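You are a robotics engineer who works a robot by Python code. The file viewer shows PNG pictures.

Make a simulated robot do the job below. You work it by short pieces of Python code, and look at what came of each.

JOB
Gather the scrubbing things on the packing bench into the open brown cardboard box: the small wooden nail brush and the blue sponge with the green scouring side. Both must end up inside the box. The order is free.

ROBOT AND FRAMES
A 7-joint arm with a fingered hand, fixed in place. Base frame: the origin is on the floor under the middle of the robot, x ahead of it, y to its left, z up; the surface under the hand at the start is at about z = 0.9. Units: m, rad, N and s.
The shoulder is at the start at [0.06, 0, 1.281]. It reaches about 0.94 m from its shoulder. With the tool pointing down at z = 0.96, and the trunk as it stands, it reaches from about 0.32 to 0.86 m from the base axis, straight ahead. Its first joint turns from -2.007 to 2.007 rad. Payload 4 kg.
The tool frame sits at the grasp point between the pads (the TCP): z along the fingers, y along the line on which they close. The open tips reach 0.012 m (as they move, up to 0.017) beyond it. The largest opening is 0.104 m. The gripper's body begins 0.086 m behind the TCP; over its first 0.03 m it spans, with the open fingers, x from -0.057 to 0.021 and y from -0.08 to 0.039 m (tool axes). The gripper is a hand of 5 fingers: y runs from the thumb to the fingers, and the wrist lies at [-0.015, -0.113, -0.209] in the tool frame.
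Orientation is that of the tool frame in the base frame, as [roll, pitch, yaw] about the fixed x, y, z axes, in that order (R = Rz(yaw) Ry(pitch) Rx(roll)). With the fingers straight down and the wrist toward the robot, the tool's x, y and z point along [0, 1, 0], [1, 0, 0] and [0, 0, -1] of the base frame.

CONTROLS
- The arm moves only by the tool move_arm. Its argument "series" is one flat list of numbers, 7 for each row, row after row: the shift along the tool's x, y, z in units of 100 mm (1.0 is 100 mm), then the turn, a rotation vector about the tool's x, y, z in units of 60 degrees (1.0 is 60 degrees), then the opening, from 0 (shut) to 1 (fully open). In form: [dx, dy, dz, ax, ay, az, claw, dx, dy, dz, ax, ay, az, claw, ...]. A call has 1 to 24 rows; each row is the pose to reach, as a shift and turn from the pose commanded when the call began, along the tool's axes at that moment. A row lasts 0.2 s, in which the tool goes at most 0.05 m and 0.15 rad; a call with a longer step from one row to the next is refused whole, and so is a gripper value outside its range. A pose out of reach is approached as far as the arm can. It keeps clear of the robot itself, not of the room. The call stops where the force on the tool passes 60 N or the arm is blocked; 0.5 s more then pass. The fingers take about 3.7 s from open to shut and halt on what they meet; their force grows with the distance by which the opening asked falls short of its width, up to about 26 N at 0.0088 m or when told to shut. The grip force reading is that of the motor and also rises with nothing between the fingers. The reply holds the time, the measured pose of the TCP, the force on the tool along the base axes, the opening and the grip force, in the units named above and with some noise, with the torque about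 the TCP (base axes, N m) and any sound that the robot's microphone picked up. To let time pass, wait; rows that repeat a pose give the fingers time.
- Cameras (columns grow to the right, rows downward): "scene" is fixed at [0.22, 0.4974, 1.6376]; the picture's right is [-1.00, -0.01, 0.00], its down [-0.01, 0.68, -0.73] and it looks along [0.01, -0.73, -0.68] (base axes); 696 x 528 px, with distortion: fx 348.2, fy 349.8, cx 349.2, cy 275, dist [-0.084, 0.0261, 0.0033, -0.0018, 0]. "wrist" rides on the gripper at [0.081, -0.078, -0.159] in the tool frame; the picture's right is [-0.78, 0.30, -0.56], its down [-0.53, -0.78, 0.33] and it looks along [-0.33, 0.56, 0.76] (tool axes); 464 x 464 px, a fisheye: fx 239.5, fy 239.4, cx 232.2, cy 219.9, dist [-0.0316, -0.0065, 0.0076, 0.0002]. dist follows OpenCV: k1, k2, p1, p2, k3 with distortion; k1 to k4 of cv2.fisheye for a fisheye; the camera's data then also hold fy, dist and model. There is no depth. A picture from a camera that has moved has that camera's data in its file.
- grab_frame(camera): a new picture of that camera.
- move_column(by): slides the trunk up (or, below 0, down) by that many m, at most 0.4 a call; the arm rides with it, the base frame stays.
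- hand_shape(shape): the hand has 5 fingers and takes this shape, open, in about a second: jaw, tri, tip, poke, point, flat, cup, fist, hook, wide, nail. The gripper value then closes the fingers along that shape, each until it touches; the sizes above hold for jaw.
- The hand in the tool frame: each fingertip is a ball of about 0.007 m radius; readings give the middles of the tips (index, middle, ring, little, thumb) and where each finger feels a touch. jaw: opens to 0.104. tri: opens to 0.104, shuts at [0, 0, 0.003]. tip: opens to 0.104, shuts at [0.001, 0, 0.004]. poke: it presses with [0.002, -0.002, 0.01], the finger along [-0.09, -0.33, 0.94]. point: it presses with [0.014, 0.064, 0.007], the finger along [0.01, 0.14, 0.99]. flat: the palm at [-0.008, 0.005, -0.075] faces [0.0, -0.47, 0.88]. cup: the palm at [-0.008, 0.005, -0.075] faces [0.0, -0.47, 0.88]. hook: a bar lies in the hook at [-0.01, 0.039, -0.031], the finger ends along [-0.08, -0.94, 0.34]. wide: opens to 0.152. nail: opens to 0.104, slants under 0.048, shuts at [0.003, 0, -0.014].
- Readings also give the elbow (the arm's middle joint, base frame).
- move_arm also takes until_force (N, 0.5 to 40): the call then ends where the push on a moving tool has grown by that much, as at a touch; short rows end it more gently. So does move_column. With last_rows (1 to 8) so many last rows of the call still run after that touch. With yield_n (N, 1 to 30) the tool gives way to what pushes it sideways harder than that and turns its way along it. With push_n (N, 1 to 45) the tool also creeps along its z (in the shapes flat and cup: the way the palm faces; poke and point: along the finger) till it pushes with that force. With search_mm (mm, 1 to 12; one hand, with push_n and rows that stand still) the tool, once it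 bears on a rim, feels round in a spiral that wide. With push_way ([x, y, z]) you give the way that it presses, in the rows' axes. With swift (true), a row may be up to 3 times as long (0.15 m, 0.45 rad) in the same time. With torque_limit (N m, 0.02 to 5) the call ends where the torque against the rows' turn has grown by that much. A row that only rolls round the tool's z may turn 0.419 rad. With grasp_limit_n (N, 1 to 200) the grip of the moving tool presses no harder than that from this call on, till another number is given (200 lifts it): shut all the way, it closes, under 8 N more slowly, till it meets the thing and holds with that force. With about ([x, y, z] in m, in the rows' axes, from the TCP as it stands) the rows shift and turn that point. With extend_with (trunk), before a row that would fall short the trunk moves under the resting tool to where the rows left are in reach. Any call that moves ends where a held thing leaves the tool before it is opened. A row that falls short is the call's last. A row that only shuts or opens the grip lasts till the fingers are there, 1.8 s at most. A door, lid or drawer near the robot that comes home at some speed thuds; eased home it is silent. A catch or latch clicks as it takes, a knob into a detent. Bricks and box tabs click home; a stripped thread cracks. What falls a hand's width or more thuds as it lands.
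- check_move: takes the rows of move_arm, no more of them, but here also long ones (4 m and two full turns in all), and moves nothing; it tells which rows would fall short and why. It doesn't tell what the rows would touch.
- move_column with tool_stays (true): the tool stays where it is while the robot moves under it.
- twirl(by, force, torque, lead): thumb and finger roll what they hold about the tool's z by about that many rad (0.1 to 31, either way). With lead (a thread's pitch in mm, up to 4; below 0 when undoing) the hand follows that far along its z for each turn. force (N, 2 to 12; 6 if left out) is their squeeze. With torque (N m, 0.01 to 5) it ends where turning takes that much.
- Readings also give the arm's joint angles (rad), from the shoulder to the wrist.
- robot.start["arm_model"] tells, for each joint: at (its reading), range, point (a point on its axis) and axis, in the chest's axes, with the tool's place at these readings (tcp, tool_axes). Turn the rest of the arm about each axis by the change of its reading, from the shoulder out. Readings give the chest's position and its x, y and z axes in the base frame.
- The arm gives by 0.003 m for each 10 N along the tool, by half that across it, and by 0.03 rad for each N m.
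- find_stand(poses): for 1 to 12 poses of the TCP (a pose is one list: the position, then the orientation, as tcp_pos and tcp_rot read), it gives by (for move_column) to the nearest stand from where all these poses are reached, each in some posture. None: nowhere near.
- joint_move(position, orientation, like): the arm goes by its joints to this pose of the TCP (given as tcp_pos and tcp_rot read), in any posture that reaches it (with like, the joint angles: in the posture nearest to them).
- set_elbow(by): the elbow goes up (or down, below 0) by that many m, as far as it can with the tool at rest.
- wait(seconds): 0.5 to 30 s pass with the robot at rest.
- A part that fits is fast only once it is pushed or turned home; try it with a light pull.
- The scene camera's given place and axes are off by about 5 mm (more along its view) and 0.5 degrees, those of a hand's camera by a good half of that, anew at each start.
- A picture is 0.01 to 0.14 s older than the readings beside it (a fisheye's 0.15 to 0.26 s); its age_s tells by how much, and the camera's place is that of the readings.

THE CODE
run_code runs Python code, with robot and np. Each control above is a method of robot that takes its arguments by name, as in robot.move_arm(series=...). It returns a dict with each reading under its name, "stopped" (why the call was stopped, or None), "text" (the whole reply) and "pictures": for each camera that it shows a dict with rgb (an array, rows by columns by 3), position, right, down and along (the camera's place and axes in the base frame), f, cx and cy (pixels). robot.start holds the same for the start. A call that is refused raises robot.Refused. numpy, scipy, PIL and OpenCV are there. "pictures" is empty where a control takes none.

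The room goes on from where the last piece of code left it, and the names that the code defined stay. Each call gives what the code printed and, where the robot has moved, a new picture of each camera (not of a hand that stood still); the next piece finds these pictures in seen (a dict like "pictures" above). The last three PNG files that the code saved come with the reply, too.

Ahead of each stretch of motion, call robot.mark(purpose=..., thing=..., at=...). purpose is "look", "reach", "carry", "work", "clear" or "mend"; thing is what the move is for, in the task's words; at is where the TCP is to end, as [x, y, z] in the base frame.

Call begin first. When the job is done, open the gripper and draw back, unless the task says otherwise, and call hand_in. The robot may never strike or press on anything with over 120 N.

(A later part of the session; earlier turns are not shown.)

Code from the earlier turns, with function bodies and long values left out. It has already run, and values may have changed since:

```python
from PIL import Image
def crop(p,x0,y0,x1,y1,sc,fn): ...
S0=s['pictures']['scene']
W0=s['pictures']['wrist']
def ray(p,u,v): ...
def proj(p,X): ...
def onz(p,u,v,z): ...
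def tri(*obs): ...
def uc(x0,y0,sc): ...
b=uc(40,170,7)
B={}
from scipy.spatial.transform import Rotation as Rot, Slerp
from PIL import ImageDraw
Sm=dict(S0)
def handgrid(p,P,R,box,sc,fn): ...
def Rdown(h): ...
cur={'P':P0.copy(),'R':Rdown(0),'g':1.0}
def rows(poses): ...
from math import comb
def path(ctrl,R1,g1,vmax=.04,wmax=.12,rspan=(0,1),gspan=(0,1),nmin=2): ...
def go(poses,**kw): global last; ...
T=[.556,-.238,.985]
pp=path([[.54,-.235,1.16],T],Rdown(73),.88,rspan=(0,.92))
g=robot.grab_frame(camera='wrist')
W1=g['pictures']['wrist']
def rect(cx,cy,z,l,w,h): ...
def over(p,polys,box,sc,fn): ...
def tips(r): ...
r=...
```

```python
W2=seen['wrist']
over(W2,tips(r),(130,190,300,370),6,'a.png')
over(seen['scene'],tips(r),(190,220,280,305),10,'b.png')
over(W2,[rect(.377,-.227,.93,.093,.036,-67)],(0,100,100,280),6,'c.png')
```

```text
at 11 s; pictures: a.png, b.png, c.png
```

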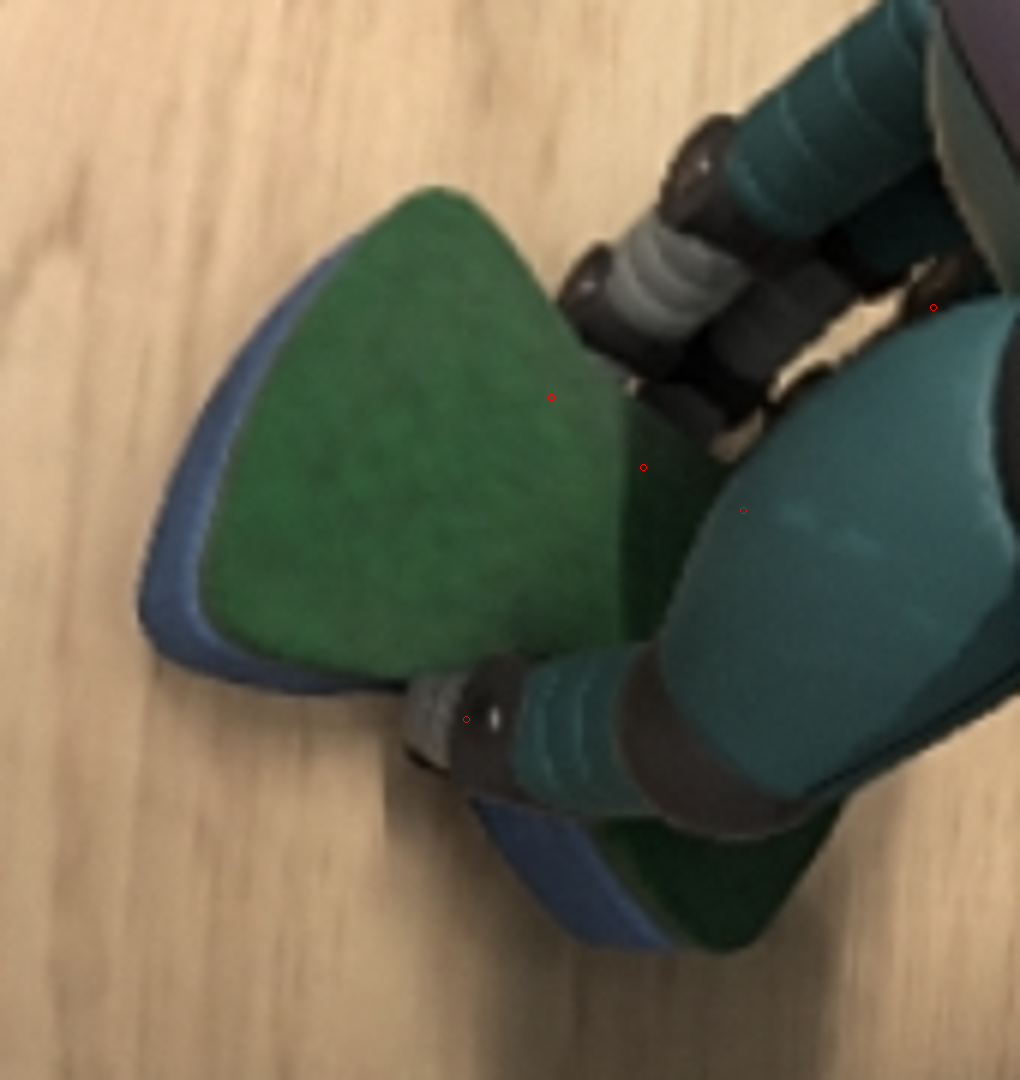

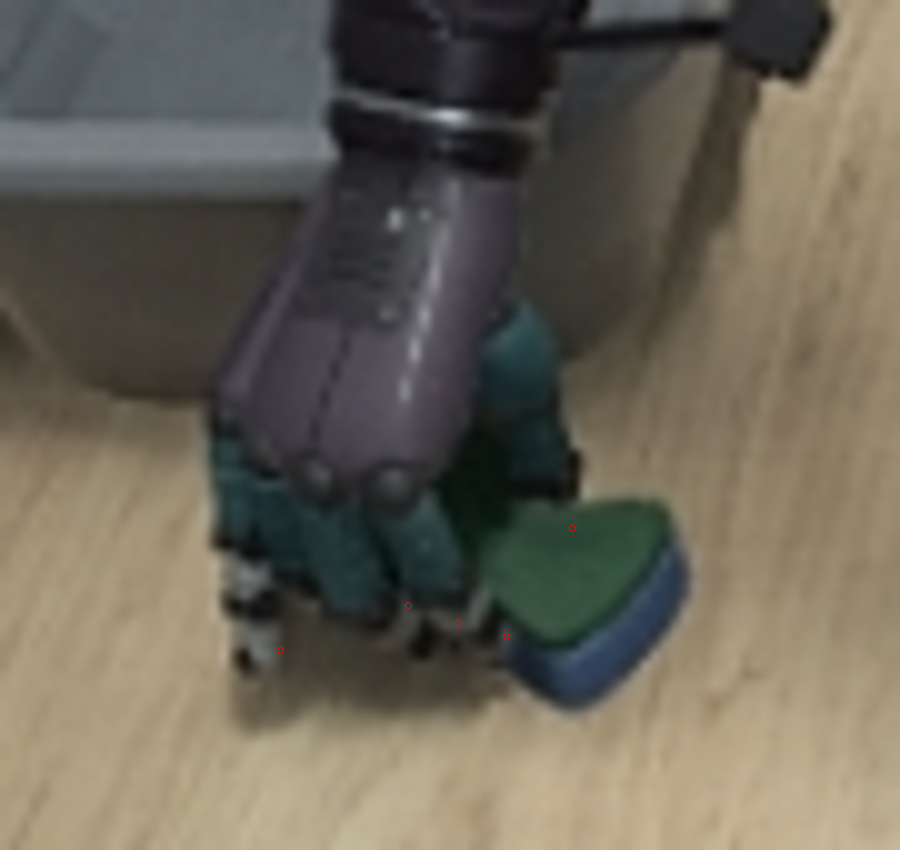

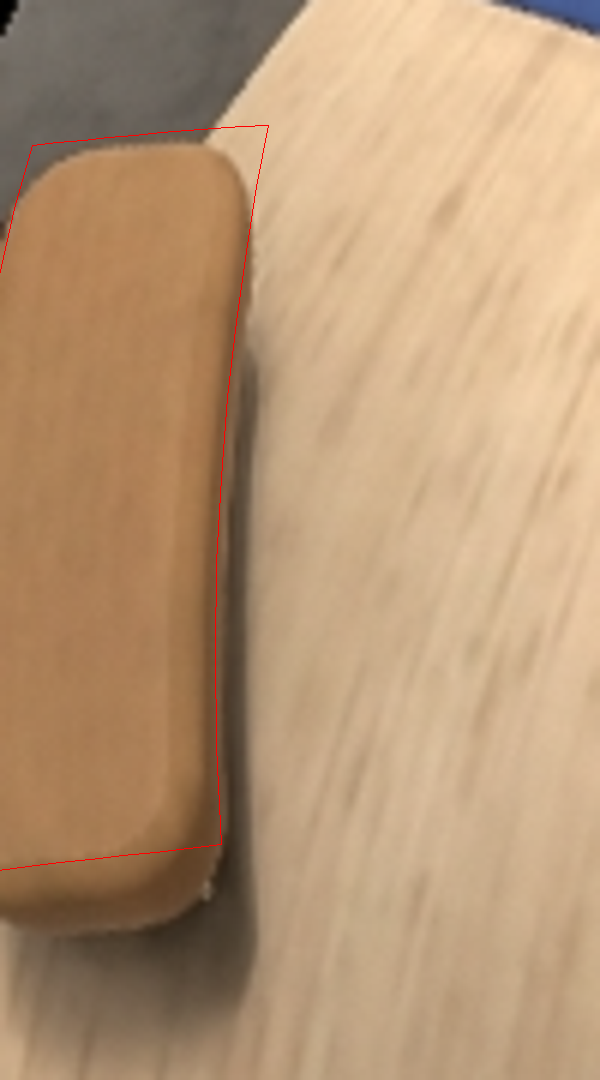

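```python
e=uc(130,190,6)
Pm=np.array(r['tcp_pos']);Rm=Rot.from_euler('xyz',r['tcp_rot']).as_matrix()
for q in [(435,187),(200,590),(730,950),(838,805),(260,380)]: print(Rm.T@(onz(W2,*e(*q),.929)-Pm))
bc=np.array([.8085,-.034,0]);bu=np.array([np.cos(np.radians(39)),np.sin(np.radians(39)),0]);bv=np.array([-bu[1],bu[0],0])
def inbox(u,v,z): return bc+bu*u+bv*v+np.array([0,0,z])
T=inbox(-.008,.004,1.075)
pp=path([[.556,-.23,1.02],[.56,-.19,1.12],[.68,-.12,1.11],T],Rdown(39),0.0,rspan=(.2,1))
for P,R,g_ in pp: print(P)
robot.mark(purpose='carry',thing='blue sponge with the green scouring side',at=list(inbox(-.008,.004,.924)))
r=go(pp)
```

```text
[ 0.0371  0.0141 -0.0082]
[ 0.0427 -0.0455 -0.0081]
[-0.0395 -0.0598 -0.0079]
[-0.0507 -0.0352 -0.0079]
[ 0.0465 -0.0204 -0.0082]
[ 0.5552 -0.2389  0.9316]
[ 0.5557 -0.2358  0.9515]
[ 0.5573 -0.2305  0.9766]
[ 0.5615 -0.2219  1.0053]
[ 0.5705 -0.2091  1.035 ]
[ 0.5868 -0.1914  1.0619]
[ 0.6107 -0.1701  1.0814]
[ 0.6395 -0.1475  1.0922]
[ 0.6698 -0.1254  1.096 ]
[ 0.6994 -0.1047  1.0953]
[ 0.7271 -0.0858  1.0919]
[ 0.7518 -0.069   1.0873]
[ 0.7726 -0.0548  1.0824]
[ 0.7888 -0.0436  1.0781]
[ 0.7998 -0.0359  1.075 ]
time_s: 14.6
tcp_pos: [0.7985, -0.031, 1.0743]
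tcp_rot: [-3.139, -0.005, 2.253]
contact_force: [0.1, -0.3, -0.5]
torque: [-0.01, 0.02, -0.01]
grip_width: 0.0151
finger_force: 8.5
shape: jaw
fingertips: [[0.007, 0.0001, 0.003], [-0.011, 0.0014, 0.0049], [-0.0278, 0.0029, 0.0022], [-0.0424, 0.0428, -0.0124], [0.0027, -0.0399, 0.0028]]
joint angles: [0.199, 1.257, 0.082, 0.614, 0.524, 0.902, -1.124]
elbow: [0.3855, -0.0664, 1.3903]
joints allow a turn about the tool's z of: [1.92, -0.175]
trunk travel left (down, up): [-0.861, 0.129]
chest position: [0.002, -0.0001, 1.2813]
chest axes: [[1.0, 0.0, -0.0024], [0.0, 1.0, -0.0002], [0.0024, 0.0002, 1.0]]
at 15 s; pictures: scene, wrist
```

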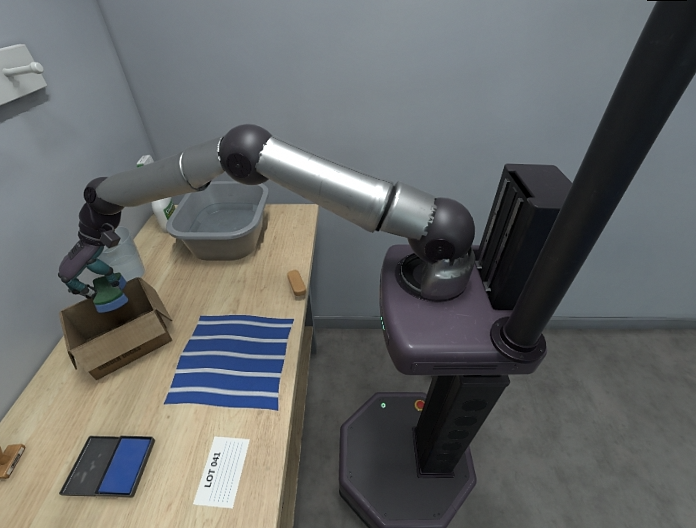

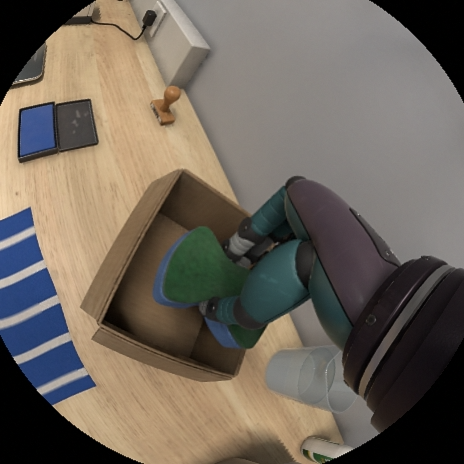

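```python
W3=robot.grab_frame(camera='wrist')['pictures']['wrist']
over(W3,[[B[k] for k in 'ABCDA'],rect(.8085,-.034,.901,.18,.14,39)],(70,155,290,395),5,'a.png')
over(seen['scene'],tips(r),(45,190,185,390),5,'b.png')
```

```text
at 15 s; pictures: a.png, b.png
```

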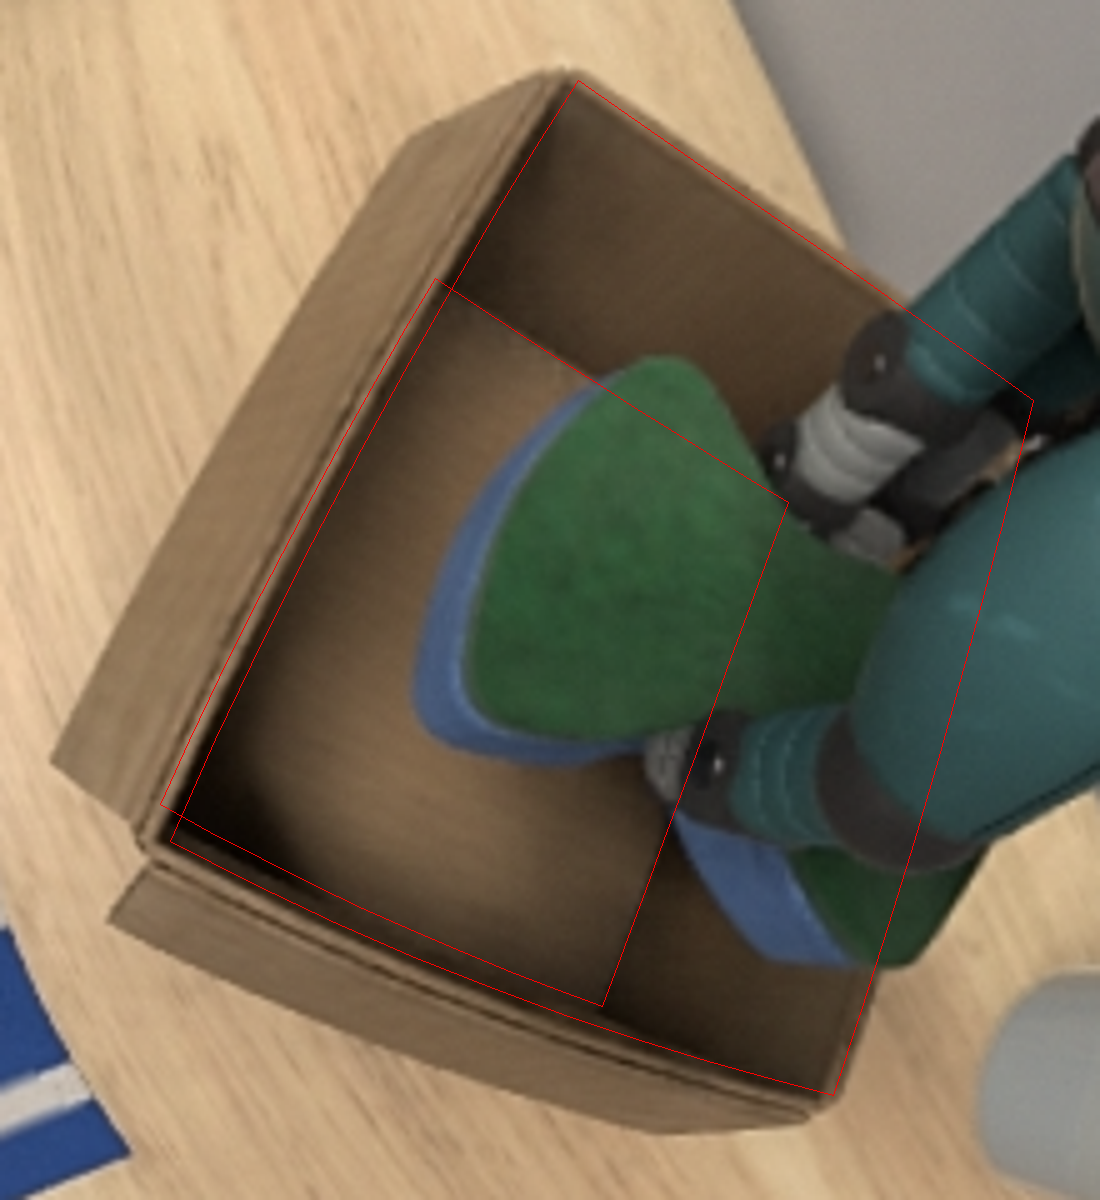

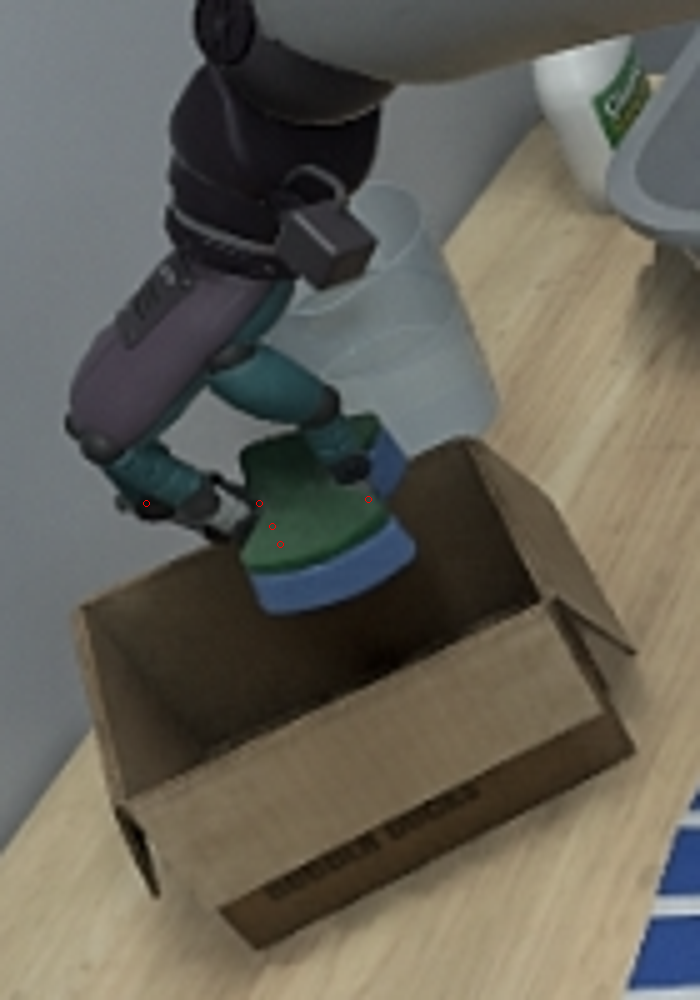

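```python
T=inbox(-.018,.002,.925)
robot.mark(purpose='carry',thing='blue sponge with the green scouring side',at=list(T))
r=go(path([inbox(-.012,.002,1.0),T],Rdown(39),0.0,vmax=.022))
```

```text
time_s: 17.9
tcp_pos: [0.7937, -0.0423, 0.9253]
tcp_rot: [-3.141, -0.003, 2.253]
contact_force: [0.6, 0.6, 0.6]
torque: [-0.01, 0.03, 0.02]
grip_width: 0.0151
finger_force: 8.1
shape: jaw
fingertips: [[0.007, 0.0001, 0.003], [-0.011, 0.0014, 0.0049], [-0.0278, 0.0029, 0.0022], [-0.0424, 0.0428, -0.0124], [0.0027, -0.0399, 0.0028]]
joint angles: [0.227, 1.548, 0.14, 0.473, 0.531, 0.787, -1.25]
elbow: [0.3999, -0.0795, 1.2915]
joints allow a turn about the tool's z of: [1.92, -0.175]
trunk travel left (down, up): [-0.861, 0.129]
chest position: [0.0019, -0.0001, 1.2813]
chest axes: [[1.0, 0.0, -0.0024], [0.0, 1.0, -0.0002], [0.0024, 0.0002, 1.0]]
at 18 s; pictures: scene, wrist
```

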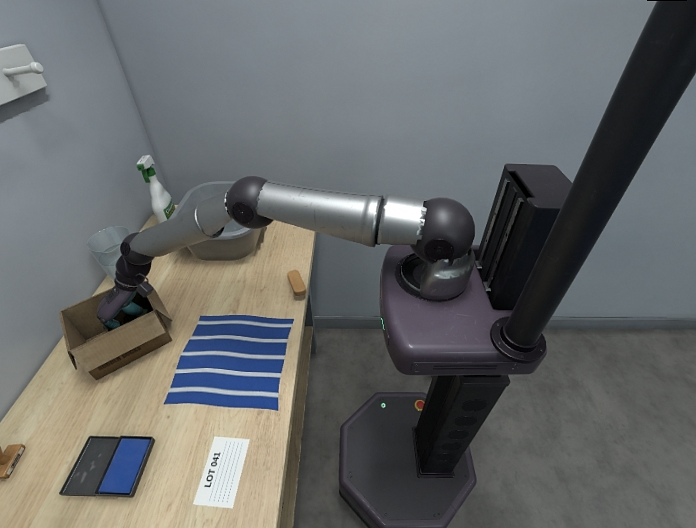

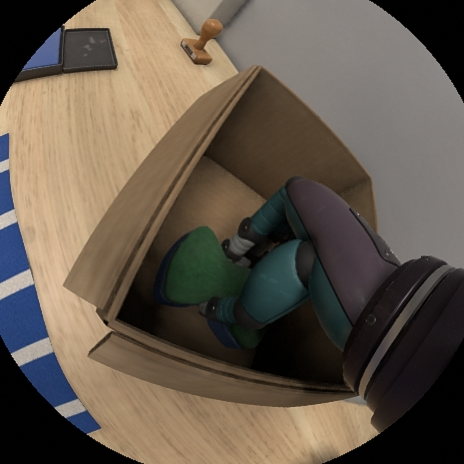

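```python
robot.mark(purpose='clear',thing='blue sponge with the green scouring side',at=list(inbox(-.012,.002,1.06)))
r=go([(cur['P'],cur['R'],0.86)])
W4=robot.grab_frame(camera='wrist')['pictures']['wrist']
W4b=dict(W4);W4b['rgb']=(255*(W4['rgb']/255.)**.6).astype(np.uint8)
over(W4b,tips(r),(90,130,330,400),4,'a.png')
```

```text
time_s: 19.2
tcp_pos: [0.7943, -0.045, 0.9248]
tcp_rot: [-3.141, -0.003, 2.253]
contact_force: [-0.5, -0.2, -0.1]
mean force: [-0.06, 0.18, 0.91]
torque: [-0.05, -0.01, -0.02]
grip_width: 0.0909
finger_force: 0.0
shape: jaw
fingertips: [[0.0049, 0.047, 0.0061], [-0.0105, 0.0517, 0.0041], [-0.0283, 0.0526, -0.0002], [-0.0426, 0.0522, -0.0166], [0.0003, -0.0533, 0.0026]]
joint angles: [0.229, 1.55, 0.141, 0.475, 0.531, 0.785, -1.253]
elbow: [0.3999, -0.0795, 1.2915]
joints allow a turn about the tool's z of: [1.92, -0.175]
trunk travel left (down, up): [-0.861, 0.129]
chest position: [0.0021, -0.0002, 1.2813]
chest axes: [[1.0, 0.0, -0.0025], [0.0, 1.0, -0.0002], [0.0025, 0.0002, 1.0]]
at 19 s; pictures: scene, wrist, a.png
```

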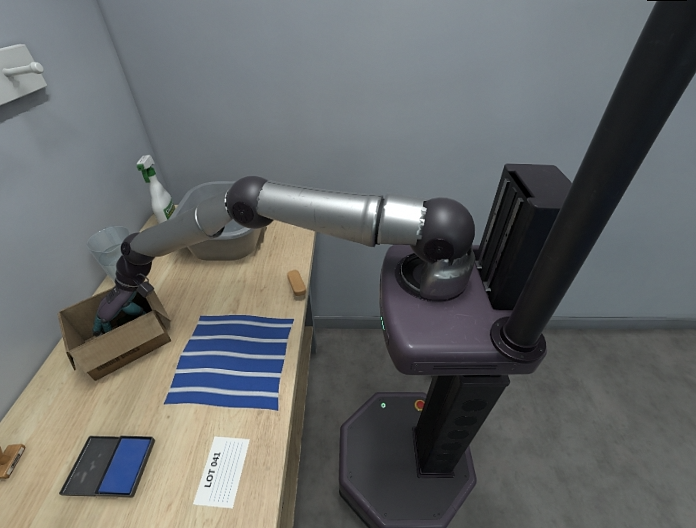

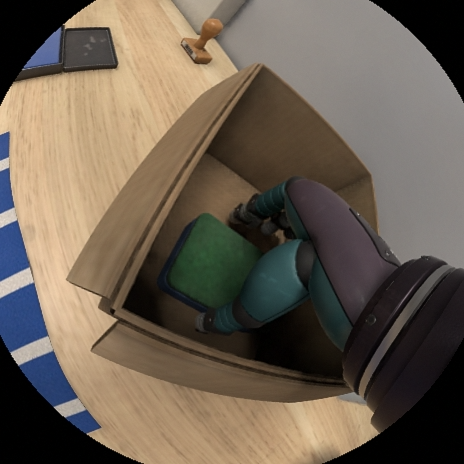

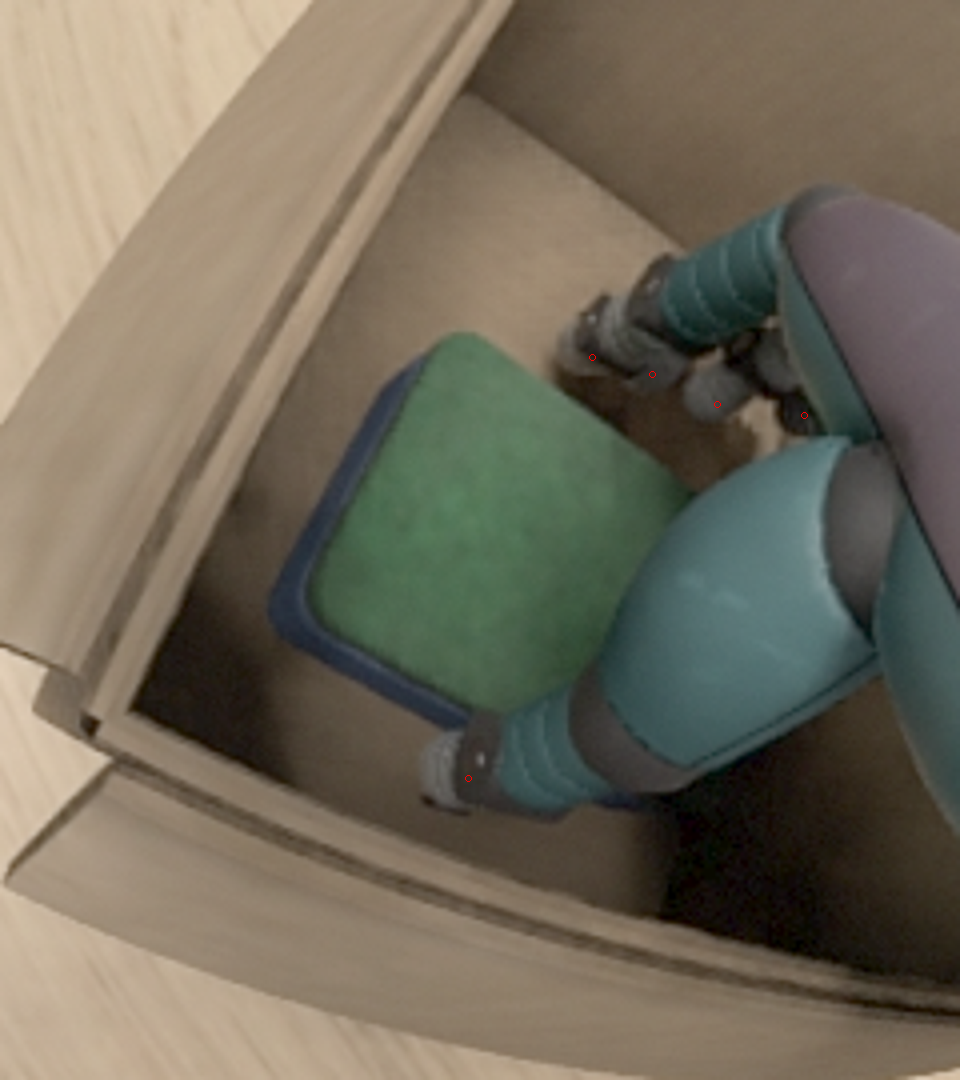

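```python
f4=uc(90,130,4);f3=uc(70,155,5)
def tobox(X): return np.array([(X-bc)@bu,(X-bc)@bv,X[2]])
print('floor corner',tri((W3,*f3(437,280)),(W4,*f4(468,90))))
for z in (.93,.94):
    print('sponge',[tobox(onz(W4,*f4(*q),z)) for q in [(455,322),(690,490),(300,600),(480,710)]])
for z in (.90,.91):
    print('floor edge',[tobox(onz(W4,*f4(*q),z)) for q in [(468,90),(680,245),(662,900)]])
print('rim',[tobox(onz(W4,*q,1.019)) for q in [f4(130,710),(260,68),(369,176)]])
# brush from W0,W1,W2
f1=uc(0,150,4);f2=uc(0,100,6)
print(tri((W0,*b(113,715)),(W1,*f1(122,80)),(W2,*f2(140,145))))
print(tri((W0,*b(408,762)),(W1,*f1(125,480)),(W2,*f2(70,895))))
print('cloth',tri((W0,35.5,248),(W1,71,137.5),(W2,75,97.5)),tri((W0,100,164),(W1,249,205),(W2,279,187)))
for z in (.93,.935):
  print([onz(W1,*f1(*q),z) for q in [(122,80),(125,482),(50,280),(185,280)]])
  print([onz(W0,*b(*q),z) for q in [(113,715),(410,762),(250,800),(272,678)]])
crop(seen['scene'],45,230,195,390,6,'a.png')
Sm2=dict(Sm);crop(Sm2,280,262,315,305,20,'b.png')
```

```text
floor corner (array([0.8329, 0.0702, 0.9103]), [np.float64(0.004203183290413991), np.float64(0.004203183290413909)])
sponge [array([0.0082, 0.0416, 0.93  ]), array([ 0.0058, -0.0233,  0.93  ]), array([-0.0568,  0.0458,  0.93  ]), array([-0.0596,  0.007 ,  0.93  ])]
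sponge [array([0.0015, 0.0443, 0.94  ]), array([-0.0008, -0.0166,  0.94  ]), array([-0.0594,  0.0481,  0.94  ]), array([-0.062 ,  0.0118,  0.94  ])]
floor edge [array([0.0947, 0.0602, 0.9   ]), array([ 0.0962, -0.0176,  0.9   ]), array([-0.0789, -0.0713,  0.9   ])]
floor edge [array([0.0844, 0.0613, 0.91  ]), array([ 0.0858, -0.0122,  0.91  ]), array([-0.0799, -0.063 ,  0.91  ])]
rim [array([-0.0929,  0.0745,  1.019 ]), array([0.0847, 0.0773, 1.019 ]), array([ 0.0909, -0.0673,  1.019 ])]
(array([ 0.3592, -0.1876,  0.9329]), [np.float64(0.0023829862765668073), np.float64(0.0026970493365531933), np.float64(0.0013554364992773248)])
(array([ 0.3961, -0.2732,  0.9334]), [np.float64(0.0011116549976527086), np.float64(0.0018889057670309008), np.float64(0.001019801639546242)])
cloth (array([ 0.3747, -0.1152,  0.9026]), [np.float64(0.0007477577711076366), np.float64(0.0021332197239050353), np.float64(0.001443484035484366)]) (array([ 0.631 , -0.124 ,  0.9074]), [np.float64(0.003368312021554633), np.float64(0.004941452071197686), np.float64(0.0030546168598355604)])
[array([ 0.3571, -0.1832,  0.93  ]), array([ 0.3942, -0.2717,  0.93  ]), array([ 0.3605, -0.2355,  0.93  ]), array([ 0.3952, -0.2245,  0.93  ])]
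[array([ 0.3585, -0.1893,  0.93  ]), array([ 0.397 , -0.2747,  0.93  ]), array([ 0.3608, -0.2376,  0.93  ]), array([ 0.3955, -0.2265,  0.93  ])]
[array([ 0.3593, -0.1856,  0.935 ]), array([ 0.3956, -0.2721,  0.935 ]), array([ 0.3627, -0.2367,  0.935 ]), array([ 0.3966, -0.2259,  0.935 ])]
[array([ 0.3583, -0.1902,  0.935 ]), array([ 0.3964, -0.2748,  0.935 ]), array([ 0.3606, -0.2381,  0.935 ]), array([ 0.395 , -0.2271,  0.935 ])]
at 19 s; pictures: a.png, b.png
```

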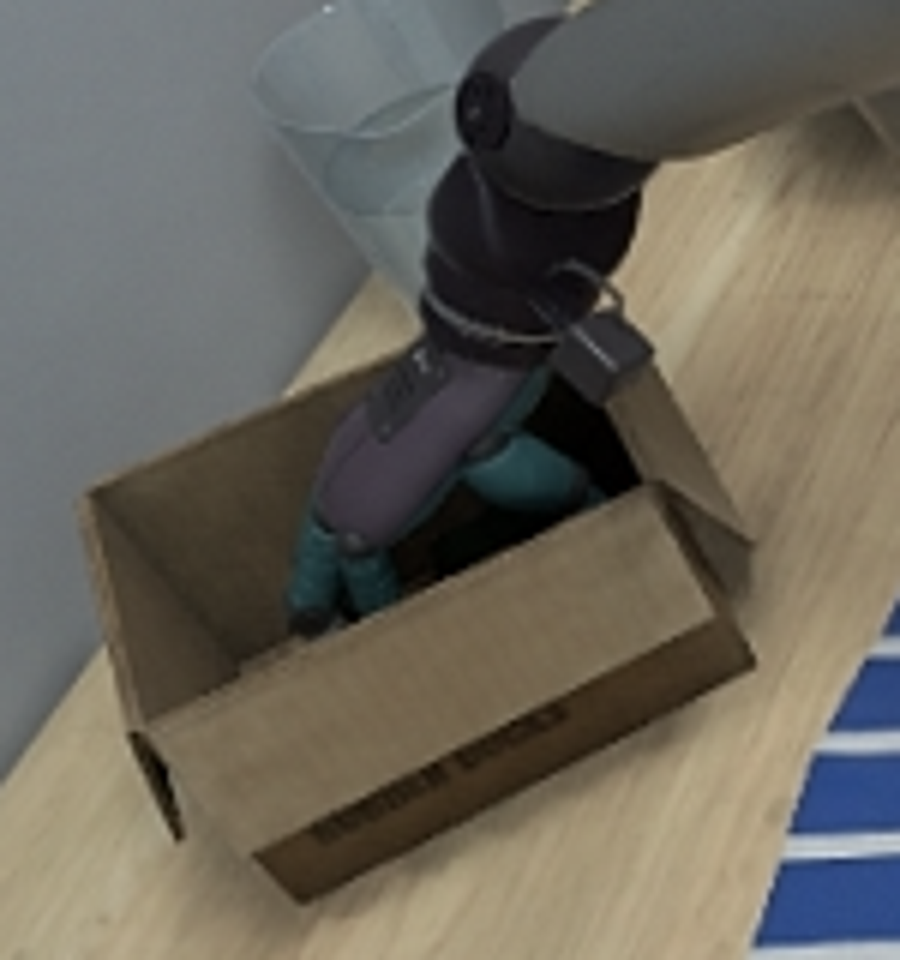

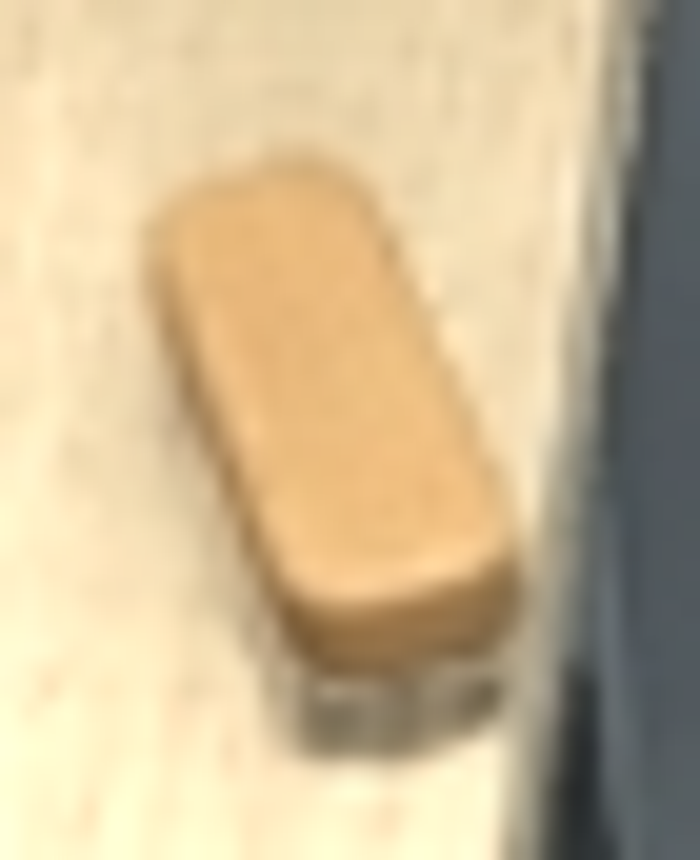

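```python
def Rt(h,t): # t>0: fingers lean away from the wrist side
    return Rdown(h)@Rot.from_rotvec([-np.radians(t),0,0]).as_matrix()
print(Rt(0,10)[:,2])
T=np.array([.3755,-.227,.98])
pp=path([inbox(-.016,.002,1.06),inbox(.0,.002,1.15),[.74,-.07,1.10],[.5,-.18,1.09],[.375,-.227,1.07],T],Rt(23.5,3),.6,vmax=.044,rspan=(.3,.9),gspan=(.35,.8))
for P,R,g_ in pp[:9]: print(tobox(P))
print(len(pp),robot.check_move(series=rows(pp))['text'])
```

```text
[ 0.1736  0.     -0.9848]
[-0.0177  0.002   0.9392]
[-0.0172  0.002   0.9591]
[-0.0168  0.0021  0.9839]
[-0.0172  0.0026  1.0131]
[-0.0217  0.0041  1.0456]
[-0.0386  0.0086  1.0767]
[-0.0717  0.017   1.0936]
[-0.1105  0.0268  1.0987]
[-0.1509  0.0371  1.0983]
20 every row is in reach
fingertips at the last pose, as now bent (base frame): [[0.416, -0.203, 0.976], [0.426, -0.215, 0.979], [0.434, -0.231, 0.983], [0.438, -0.245, 1.0], [0.326, -0.247, 0.974]]
at 19 s; pictures: scene, wrist
```

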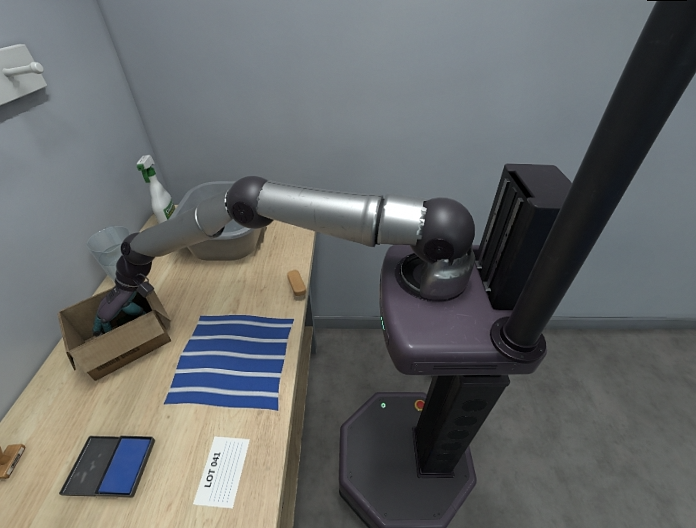

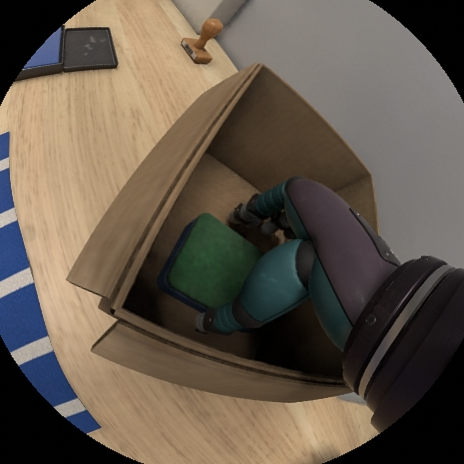

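```python
robot.mark(purpose='reach',thing='small wooden nail brush',at=[.376,-.227,.928])
r=go(pp)
W5=robot.grab_frame(camera='wrist')['pictures']['wrist']
over(W5,[rect(.3775,-.2303,.933,.093,.036,-66.5)]+tips(r),(120,180,300,360),6,'a.png')
```

```text
time_s: 24.6
tcp_pos: [0.3756, -0.2257, 0.9788]
tcp_rot: [3.093, -0.003, 1.981]
contact_force: [0.4, -0.1, 0.1]
torque: [0.0, 0.01, 0.0]
grip_width: 0.0629
finger_force: 0.0
shape: jaw
fingertips: [[0.0046, 0.0376, 0.0038], [-0.0108, 0.0387, 0.0047], [-0.028, 0.0391, 0.0002], [-0.0417, 0.0397, -0.0129], [-0.0002, -0.039, 0.003]]
joint angles: [1.363, 0.901, 0.475, 2.035, 1.052, 0.379, -2.489]
elbow: [0.1182, -0.2681, 1.4988]
joints allow a turn about the tool's z of: [0.175, -2.967]
trunk travel left (down, up): [-0.861, 0.129]
chest position: [0.0022, -0.0009, 1.2826]
chest axes: [[1.0, 0.0, -0.0008], [0.0, 1.0, 0.0007], [0.0008, -0.0007, 1.0]]
at 25 s; pictures: scene, wrist, a.png
```

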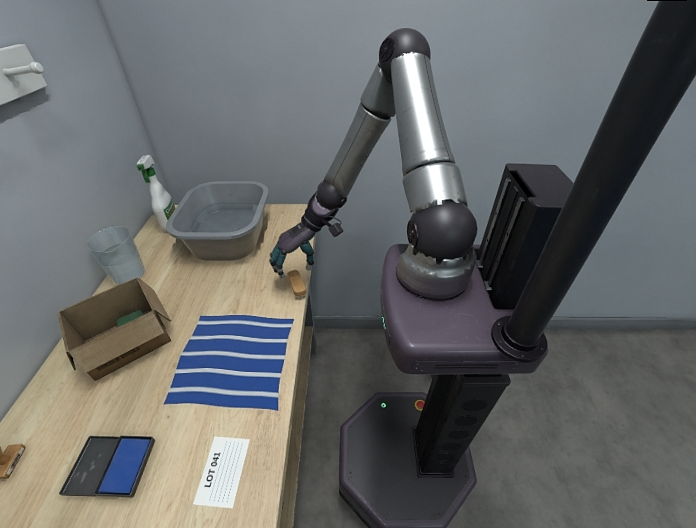

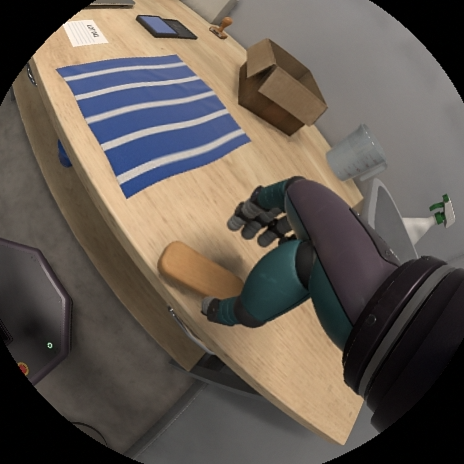

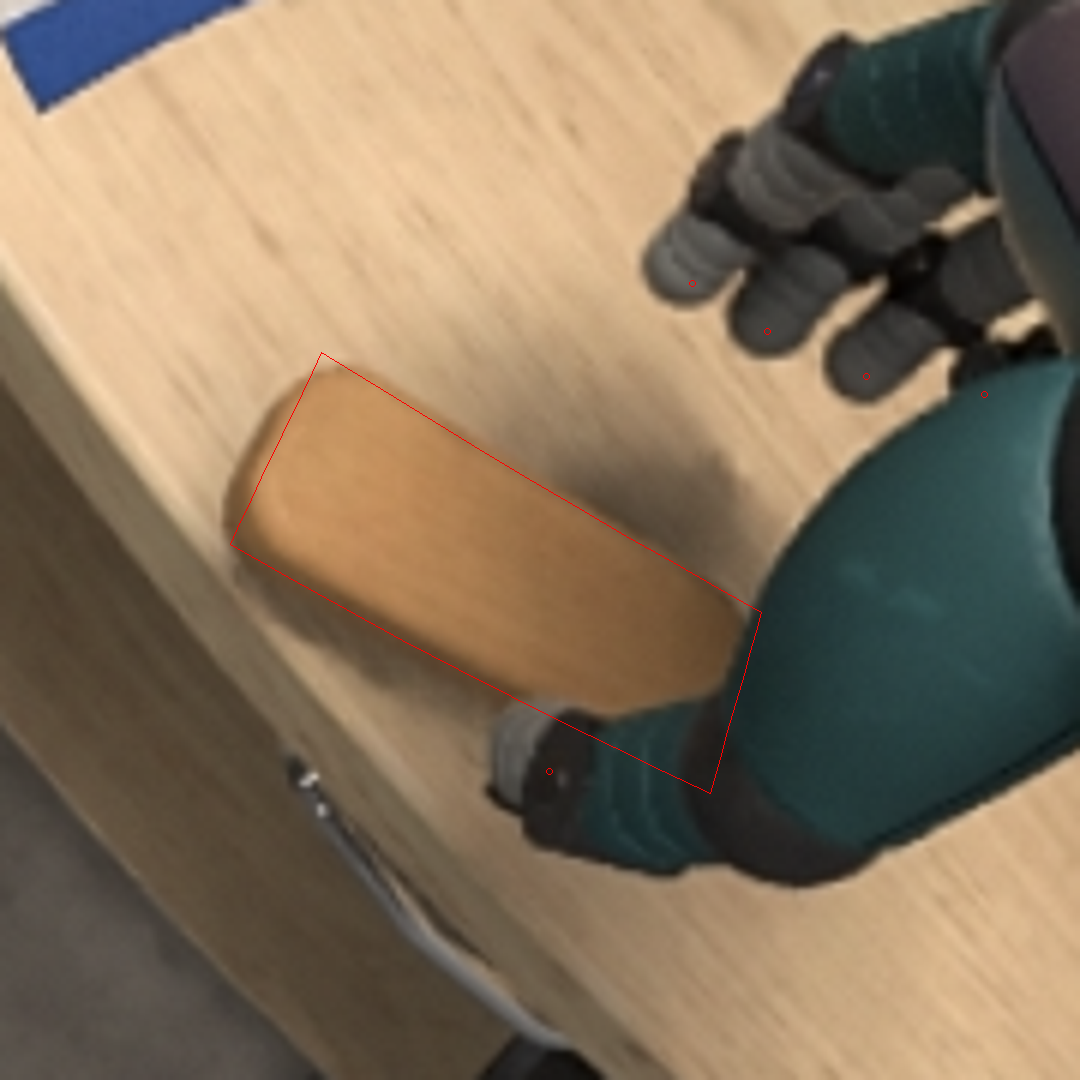

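```python
r=go(path([[.3760,-.2272,.927]],Rt(23.5,3),.54,vmax=.018))
if not r['stopped'] and np.linalg.norm(r['contact_force'])<3:
    r=go([(cur['P'],cur['R'],0.0)],grasp_limit_n=8)
```

```text
time_s: 26.0
tcp_pos: [0.3745, -0.2271, 0.9274]
tcp_rot: [3.093, -0.003, 1.981]
contact_force: [0.0, -0.8, 0.0]
torque: [0.0, 0.02, 0.0]
grip_width: 0.0571
finger_force: 0.0
shape: jaw
fingertips: [[0.0056, 0.0353, 0.0034], [-0.0111, 0.0352, 0.0041], [-0.0285, 0.0356, 0.0002], [-0.0422, 0.0381, -0.0121], [0.0004, -0.037, 0.0029]]
joint angles: [1.407, 1.091, 0.51, 1.97, 1.079, 0.283, -2.628]
elbow: [0.1118, -0.3045, 1.4433]
joints allow a turn about the tool's z of: [0.175, -2.967]
trunk travel left (down, up): [-0.861, 0.129]
chest position: [0.0021, -0.0011, 1.2828]
chest axes: [[1.0, 0.0, -0.0007], [0.0, 1.0, 0.0009], [0.0007, -0.0009, 1.0]]
time_s: 27.7
tcp_pos: [0.3743, -0.2271, 0.9273]
tcp_rot: [3.093, -0.003, 1.981]
contact_force: [-0.6, -0.3, -0.6]
mean force: [-0.03, -0.16, 0.16]
torque: [0.0, 0.0, 0.0]
grip_width: 0.0305
finger_force: 8.3
shape: jaw
fingertips: [[0.0061, 0.0204, 0.0037], [-0.0108, 0.0209, 0.0041], [-0.0286, 0.0199, -0.0003], [-0.0427, 0.0167, -0.0128], [0.0007, -0.0254, 0.0035]]
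touch: [[0.0058, 0.0166, 0.0048], [-0.0102, 0.0166, 0.0022], [-0.028, 0.0146, 0.0008], -, [0.001, -0.0195, 0.0029]]
joint angles: [1.41, 1.091, 0.511, 1.972, 1.079, 0.279, -2.63]
elbow: [0.1113, -0.3069, 1.4444]
joints allow a turn about the tool's z of: [0.175, -2.967]
trunk travel left (down, up): [-0.861, 0.129]
chest position: [0.002, -0.0012, 1.2828]
chest axes: [[1.0, 0.0, -0.0006], [0.0, 1.0, 0.0009], [0.0006, -0.0009, 1.0]]
at 28 s; pictures: scene, wrist
```

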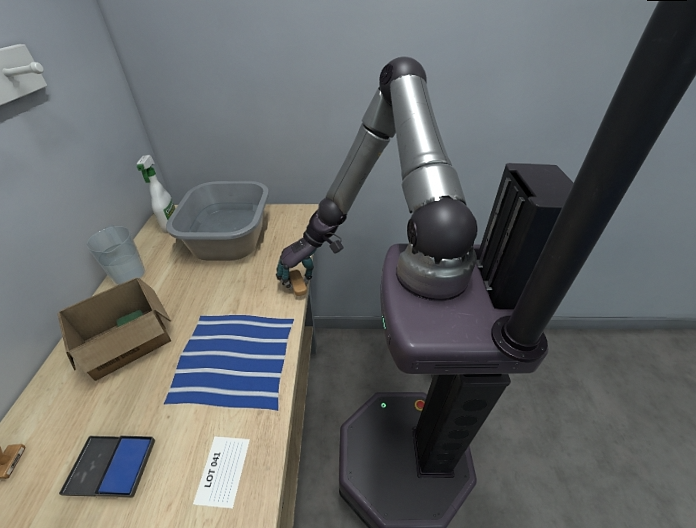

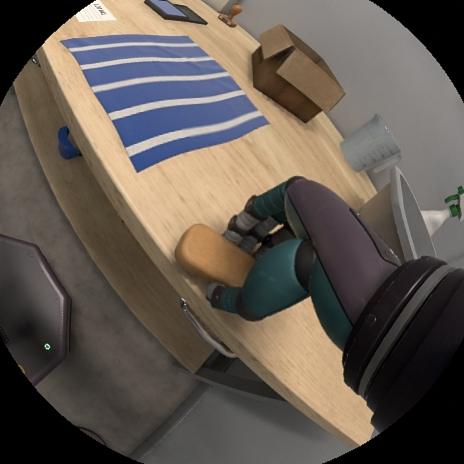

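```python
T=inbox(.028,.005,1.07)
pp=path([[.376,-.227,1.05],[.48,-.15,1.11],[.72,-.06,1.12],T],Rt(39,7),0.0,vmax=.042,rspan=(.15,.95))
chk=robot.check_move(series=rows(pp+[(inbox(.032,.005,.93),Rt(39,7),0)]))['text'];print(len(pp),chk)
if chk.startswith('every row'):
    robot.mark(purpose='carry',thing='small wooden nail brush',at=list(inbox(.032,.006,.936)))
    r=go(pp)
    W6=robot.grab_frame(camera='wrist')['pictures']['wrist']
    W6b=dict(W6);W6b['rgb']=(255*(W6['rgb']/255.)**.7).astype(np.uint8)
    over(W6b,[[B[k] for k in 'ABCDA'],rect(.8085,-.034,.906,.18,.14,39)],(70,175,300,435),4,'a.png')
    over(robot.grab_frame(camera='scene')['pictures']['scene'],tips(r),(35,190,185,390),5,'b.png')
```

```text
19 every row is in reach
fingertips at the last pose, as now bent (base frame): [[0.842, 0.009, 0.928], [0.852, -0.004, 0.928], [0.862, -0.018, 0.932], [0.868, -0.033, 0.944], [0.808, -0.024, 0.924]]
time_s: 32.6
tcp_pos: [0.8267, -0.0107, 1.0684]
tcp_rot: [3.023, 0.001, 2.25]
contact_force: [-0.6, 0.4, -0.8]
torque: [-0.02, -0.03, 0.02]
grip_width: 0.03
finger_force: 8.0
shape: jaw
fingertips: [[0.0061, 0.0204, 0.0037], [-0.0108, 0.0209, 0.0041], [-0.0286, 0.0199, -0.0003], [-0.0427, 0.0167, -0.0128], [0.0007, -0.0254, 0.0035]]
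touch: [[0.0079, 0.0156, 0.0047], [-0.0117, 0.0147, 0.0025], [-0.0281, 0.0147, -0.0004], -, [0.0006, -0.0195, 0.0031]]
joint angles: [0.194, 1.328, 0.117, 0.539, 0.62, 0.841, -1.194]
elbow: [0.3908, -0.0656, 1.3655]
joints allow a turn about the tool's z of: [1.92, -0.175]
trunk travel left (down, up): [-0.861, 0.129]
chest position: [0.0035, 0.0002, 1.2807]
chest axes: [[1.0, 0.0, -0.0026], [0.0, 1.0, -0.0003], [0.0026, 0.0003, 1.0]]
at 33 s; pictures: scene, wrist, a.png, b.png
```

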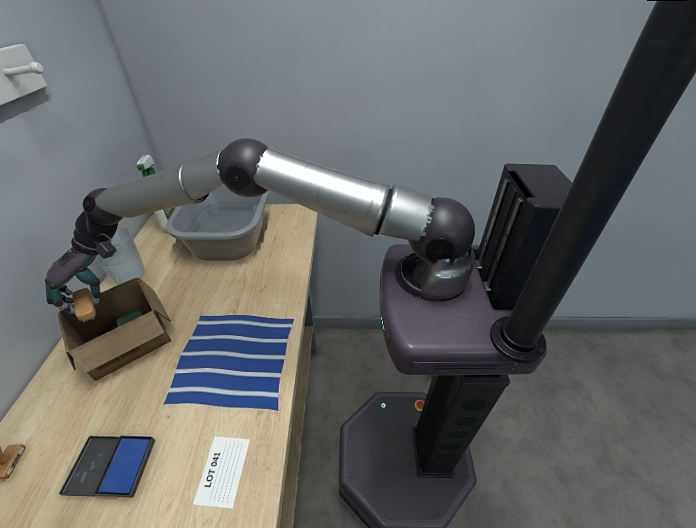

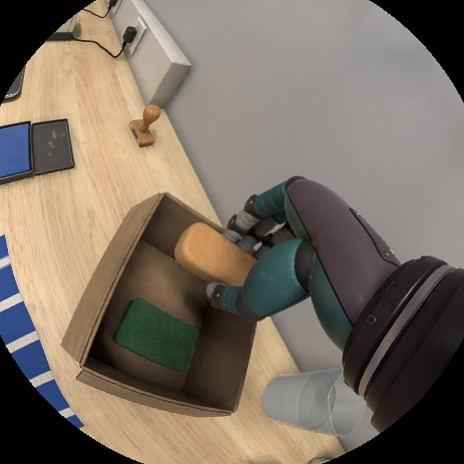

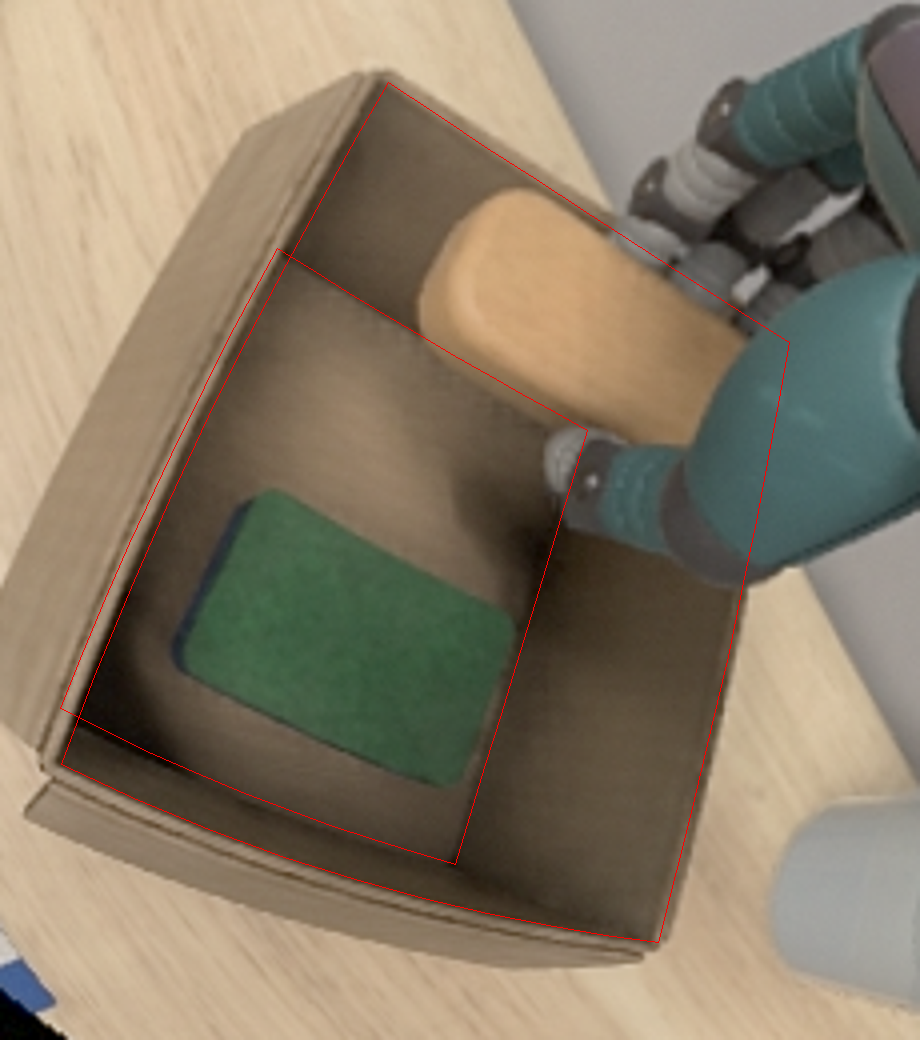

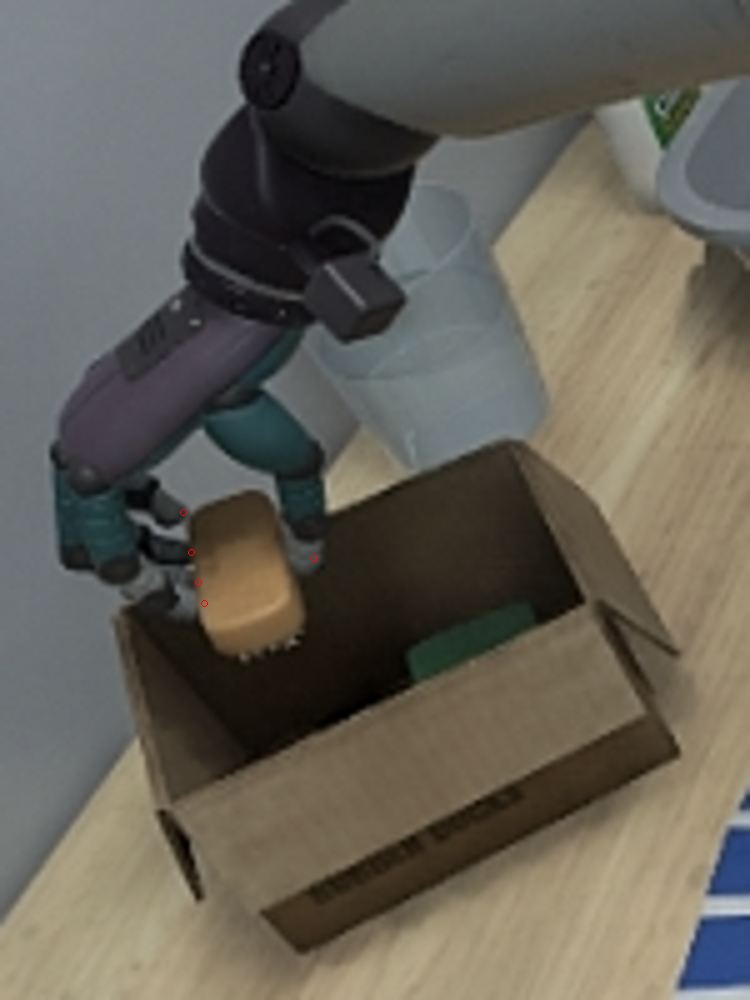

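```python
f6=uc(70,175,4);f7=uc(35,190,5)
Pm=np.array(r['tcp_pos']);Rm=Rot.from_euler('xyz',r['tcp_rot']).as_matrix()
print('tcp',tobox(Pm))
def ontx(p,uv,x):
    o,dd=ray(p,*uv);n=Rm[:,0];return o+dd*((Pm-o)@n+x)/(dd@n)
for q,x in [((60+9,558),-.011),((52+9,452),-.011),((97+9,570),.008),((329+9,500),0.0),((323+9,555),0.)]:
    print(tobox(ontx(S0,f7(*q),x))-tobox(Pm))
print([tobox(onz(W6,*f6(*q),.937)) for q in [(285,490),(505,612),(185,675),(440,788)]])
X,e_=tri((W6,*f6(268,489)),(W4,*f4(458,331)));print(tobox(X),e_)
X,e_=tri((W6,*f6(184,662)),(W4,*f4(309,600)));print(tobox(X),e_)
X,e_=tri((W6,*f6(516,625)),(S0,*f7(407,652)));print(tobox(X),e_)
```

```text
tcp [0.0288 0.0067 1.0684]
[ 0.054  -0.011   0.0366]
[ 0.0311 -0.011   0.0866]
[0.0414 0.008  0.0367]
[-0.0461  0.0001  0.0172]
[-0.0313  0.     -0.0099]
[array([0.0043, 0.0361, 0.937 ]), array([-0.0005, -0.045 ,  0.937 ]), array([-0.0616,  0.0427,  0.937 ]), array([-0.0646, -0.0419,  0.937 ])]
[0.0021 0.0416 0.937 ] [np.float64(0.0005862222552814141), np.float64(0.0005862222552814178)]
[-0.0578  0.0449  0.9357] [np.float64(0.0008366396778564037), np.float64(0.0008366396778564234)]
[ 0.0004 -0.0509  0.937 ] [np.float64(0.0035778701138261914), np.float64(0.0035778701138261537)]
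at 33 s; pictures: none, as the robot has not moved
```

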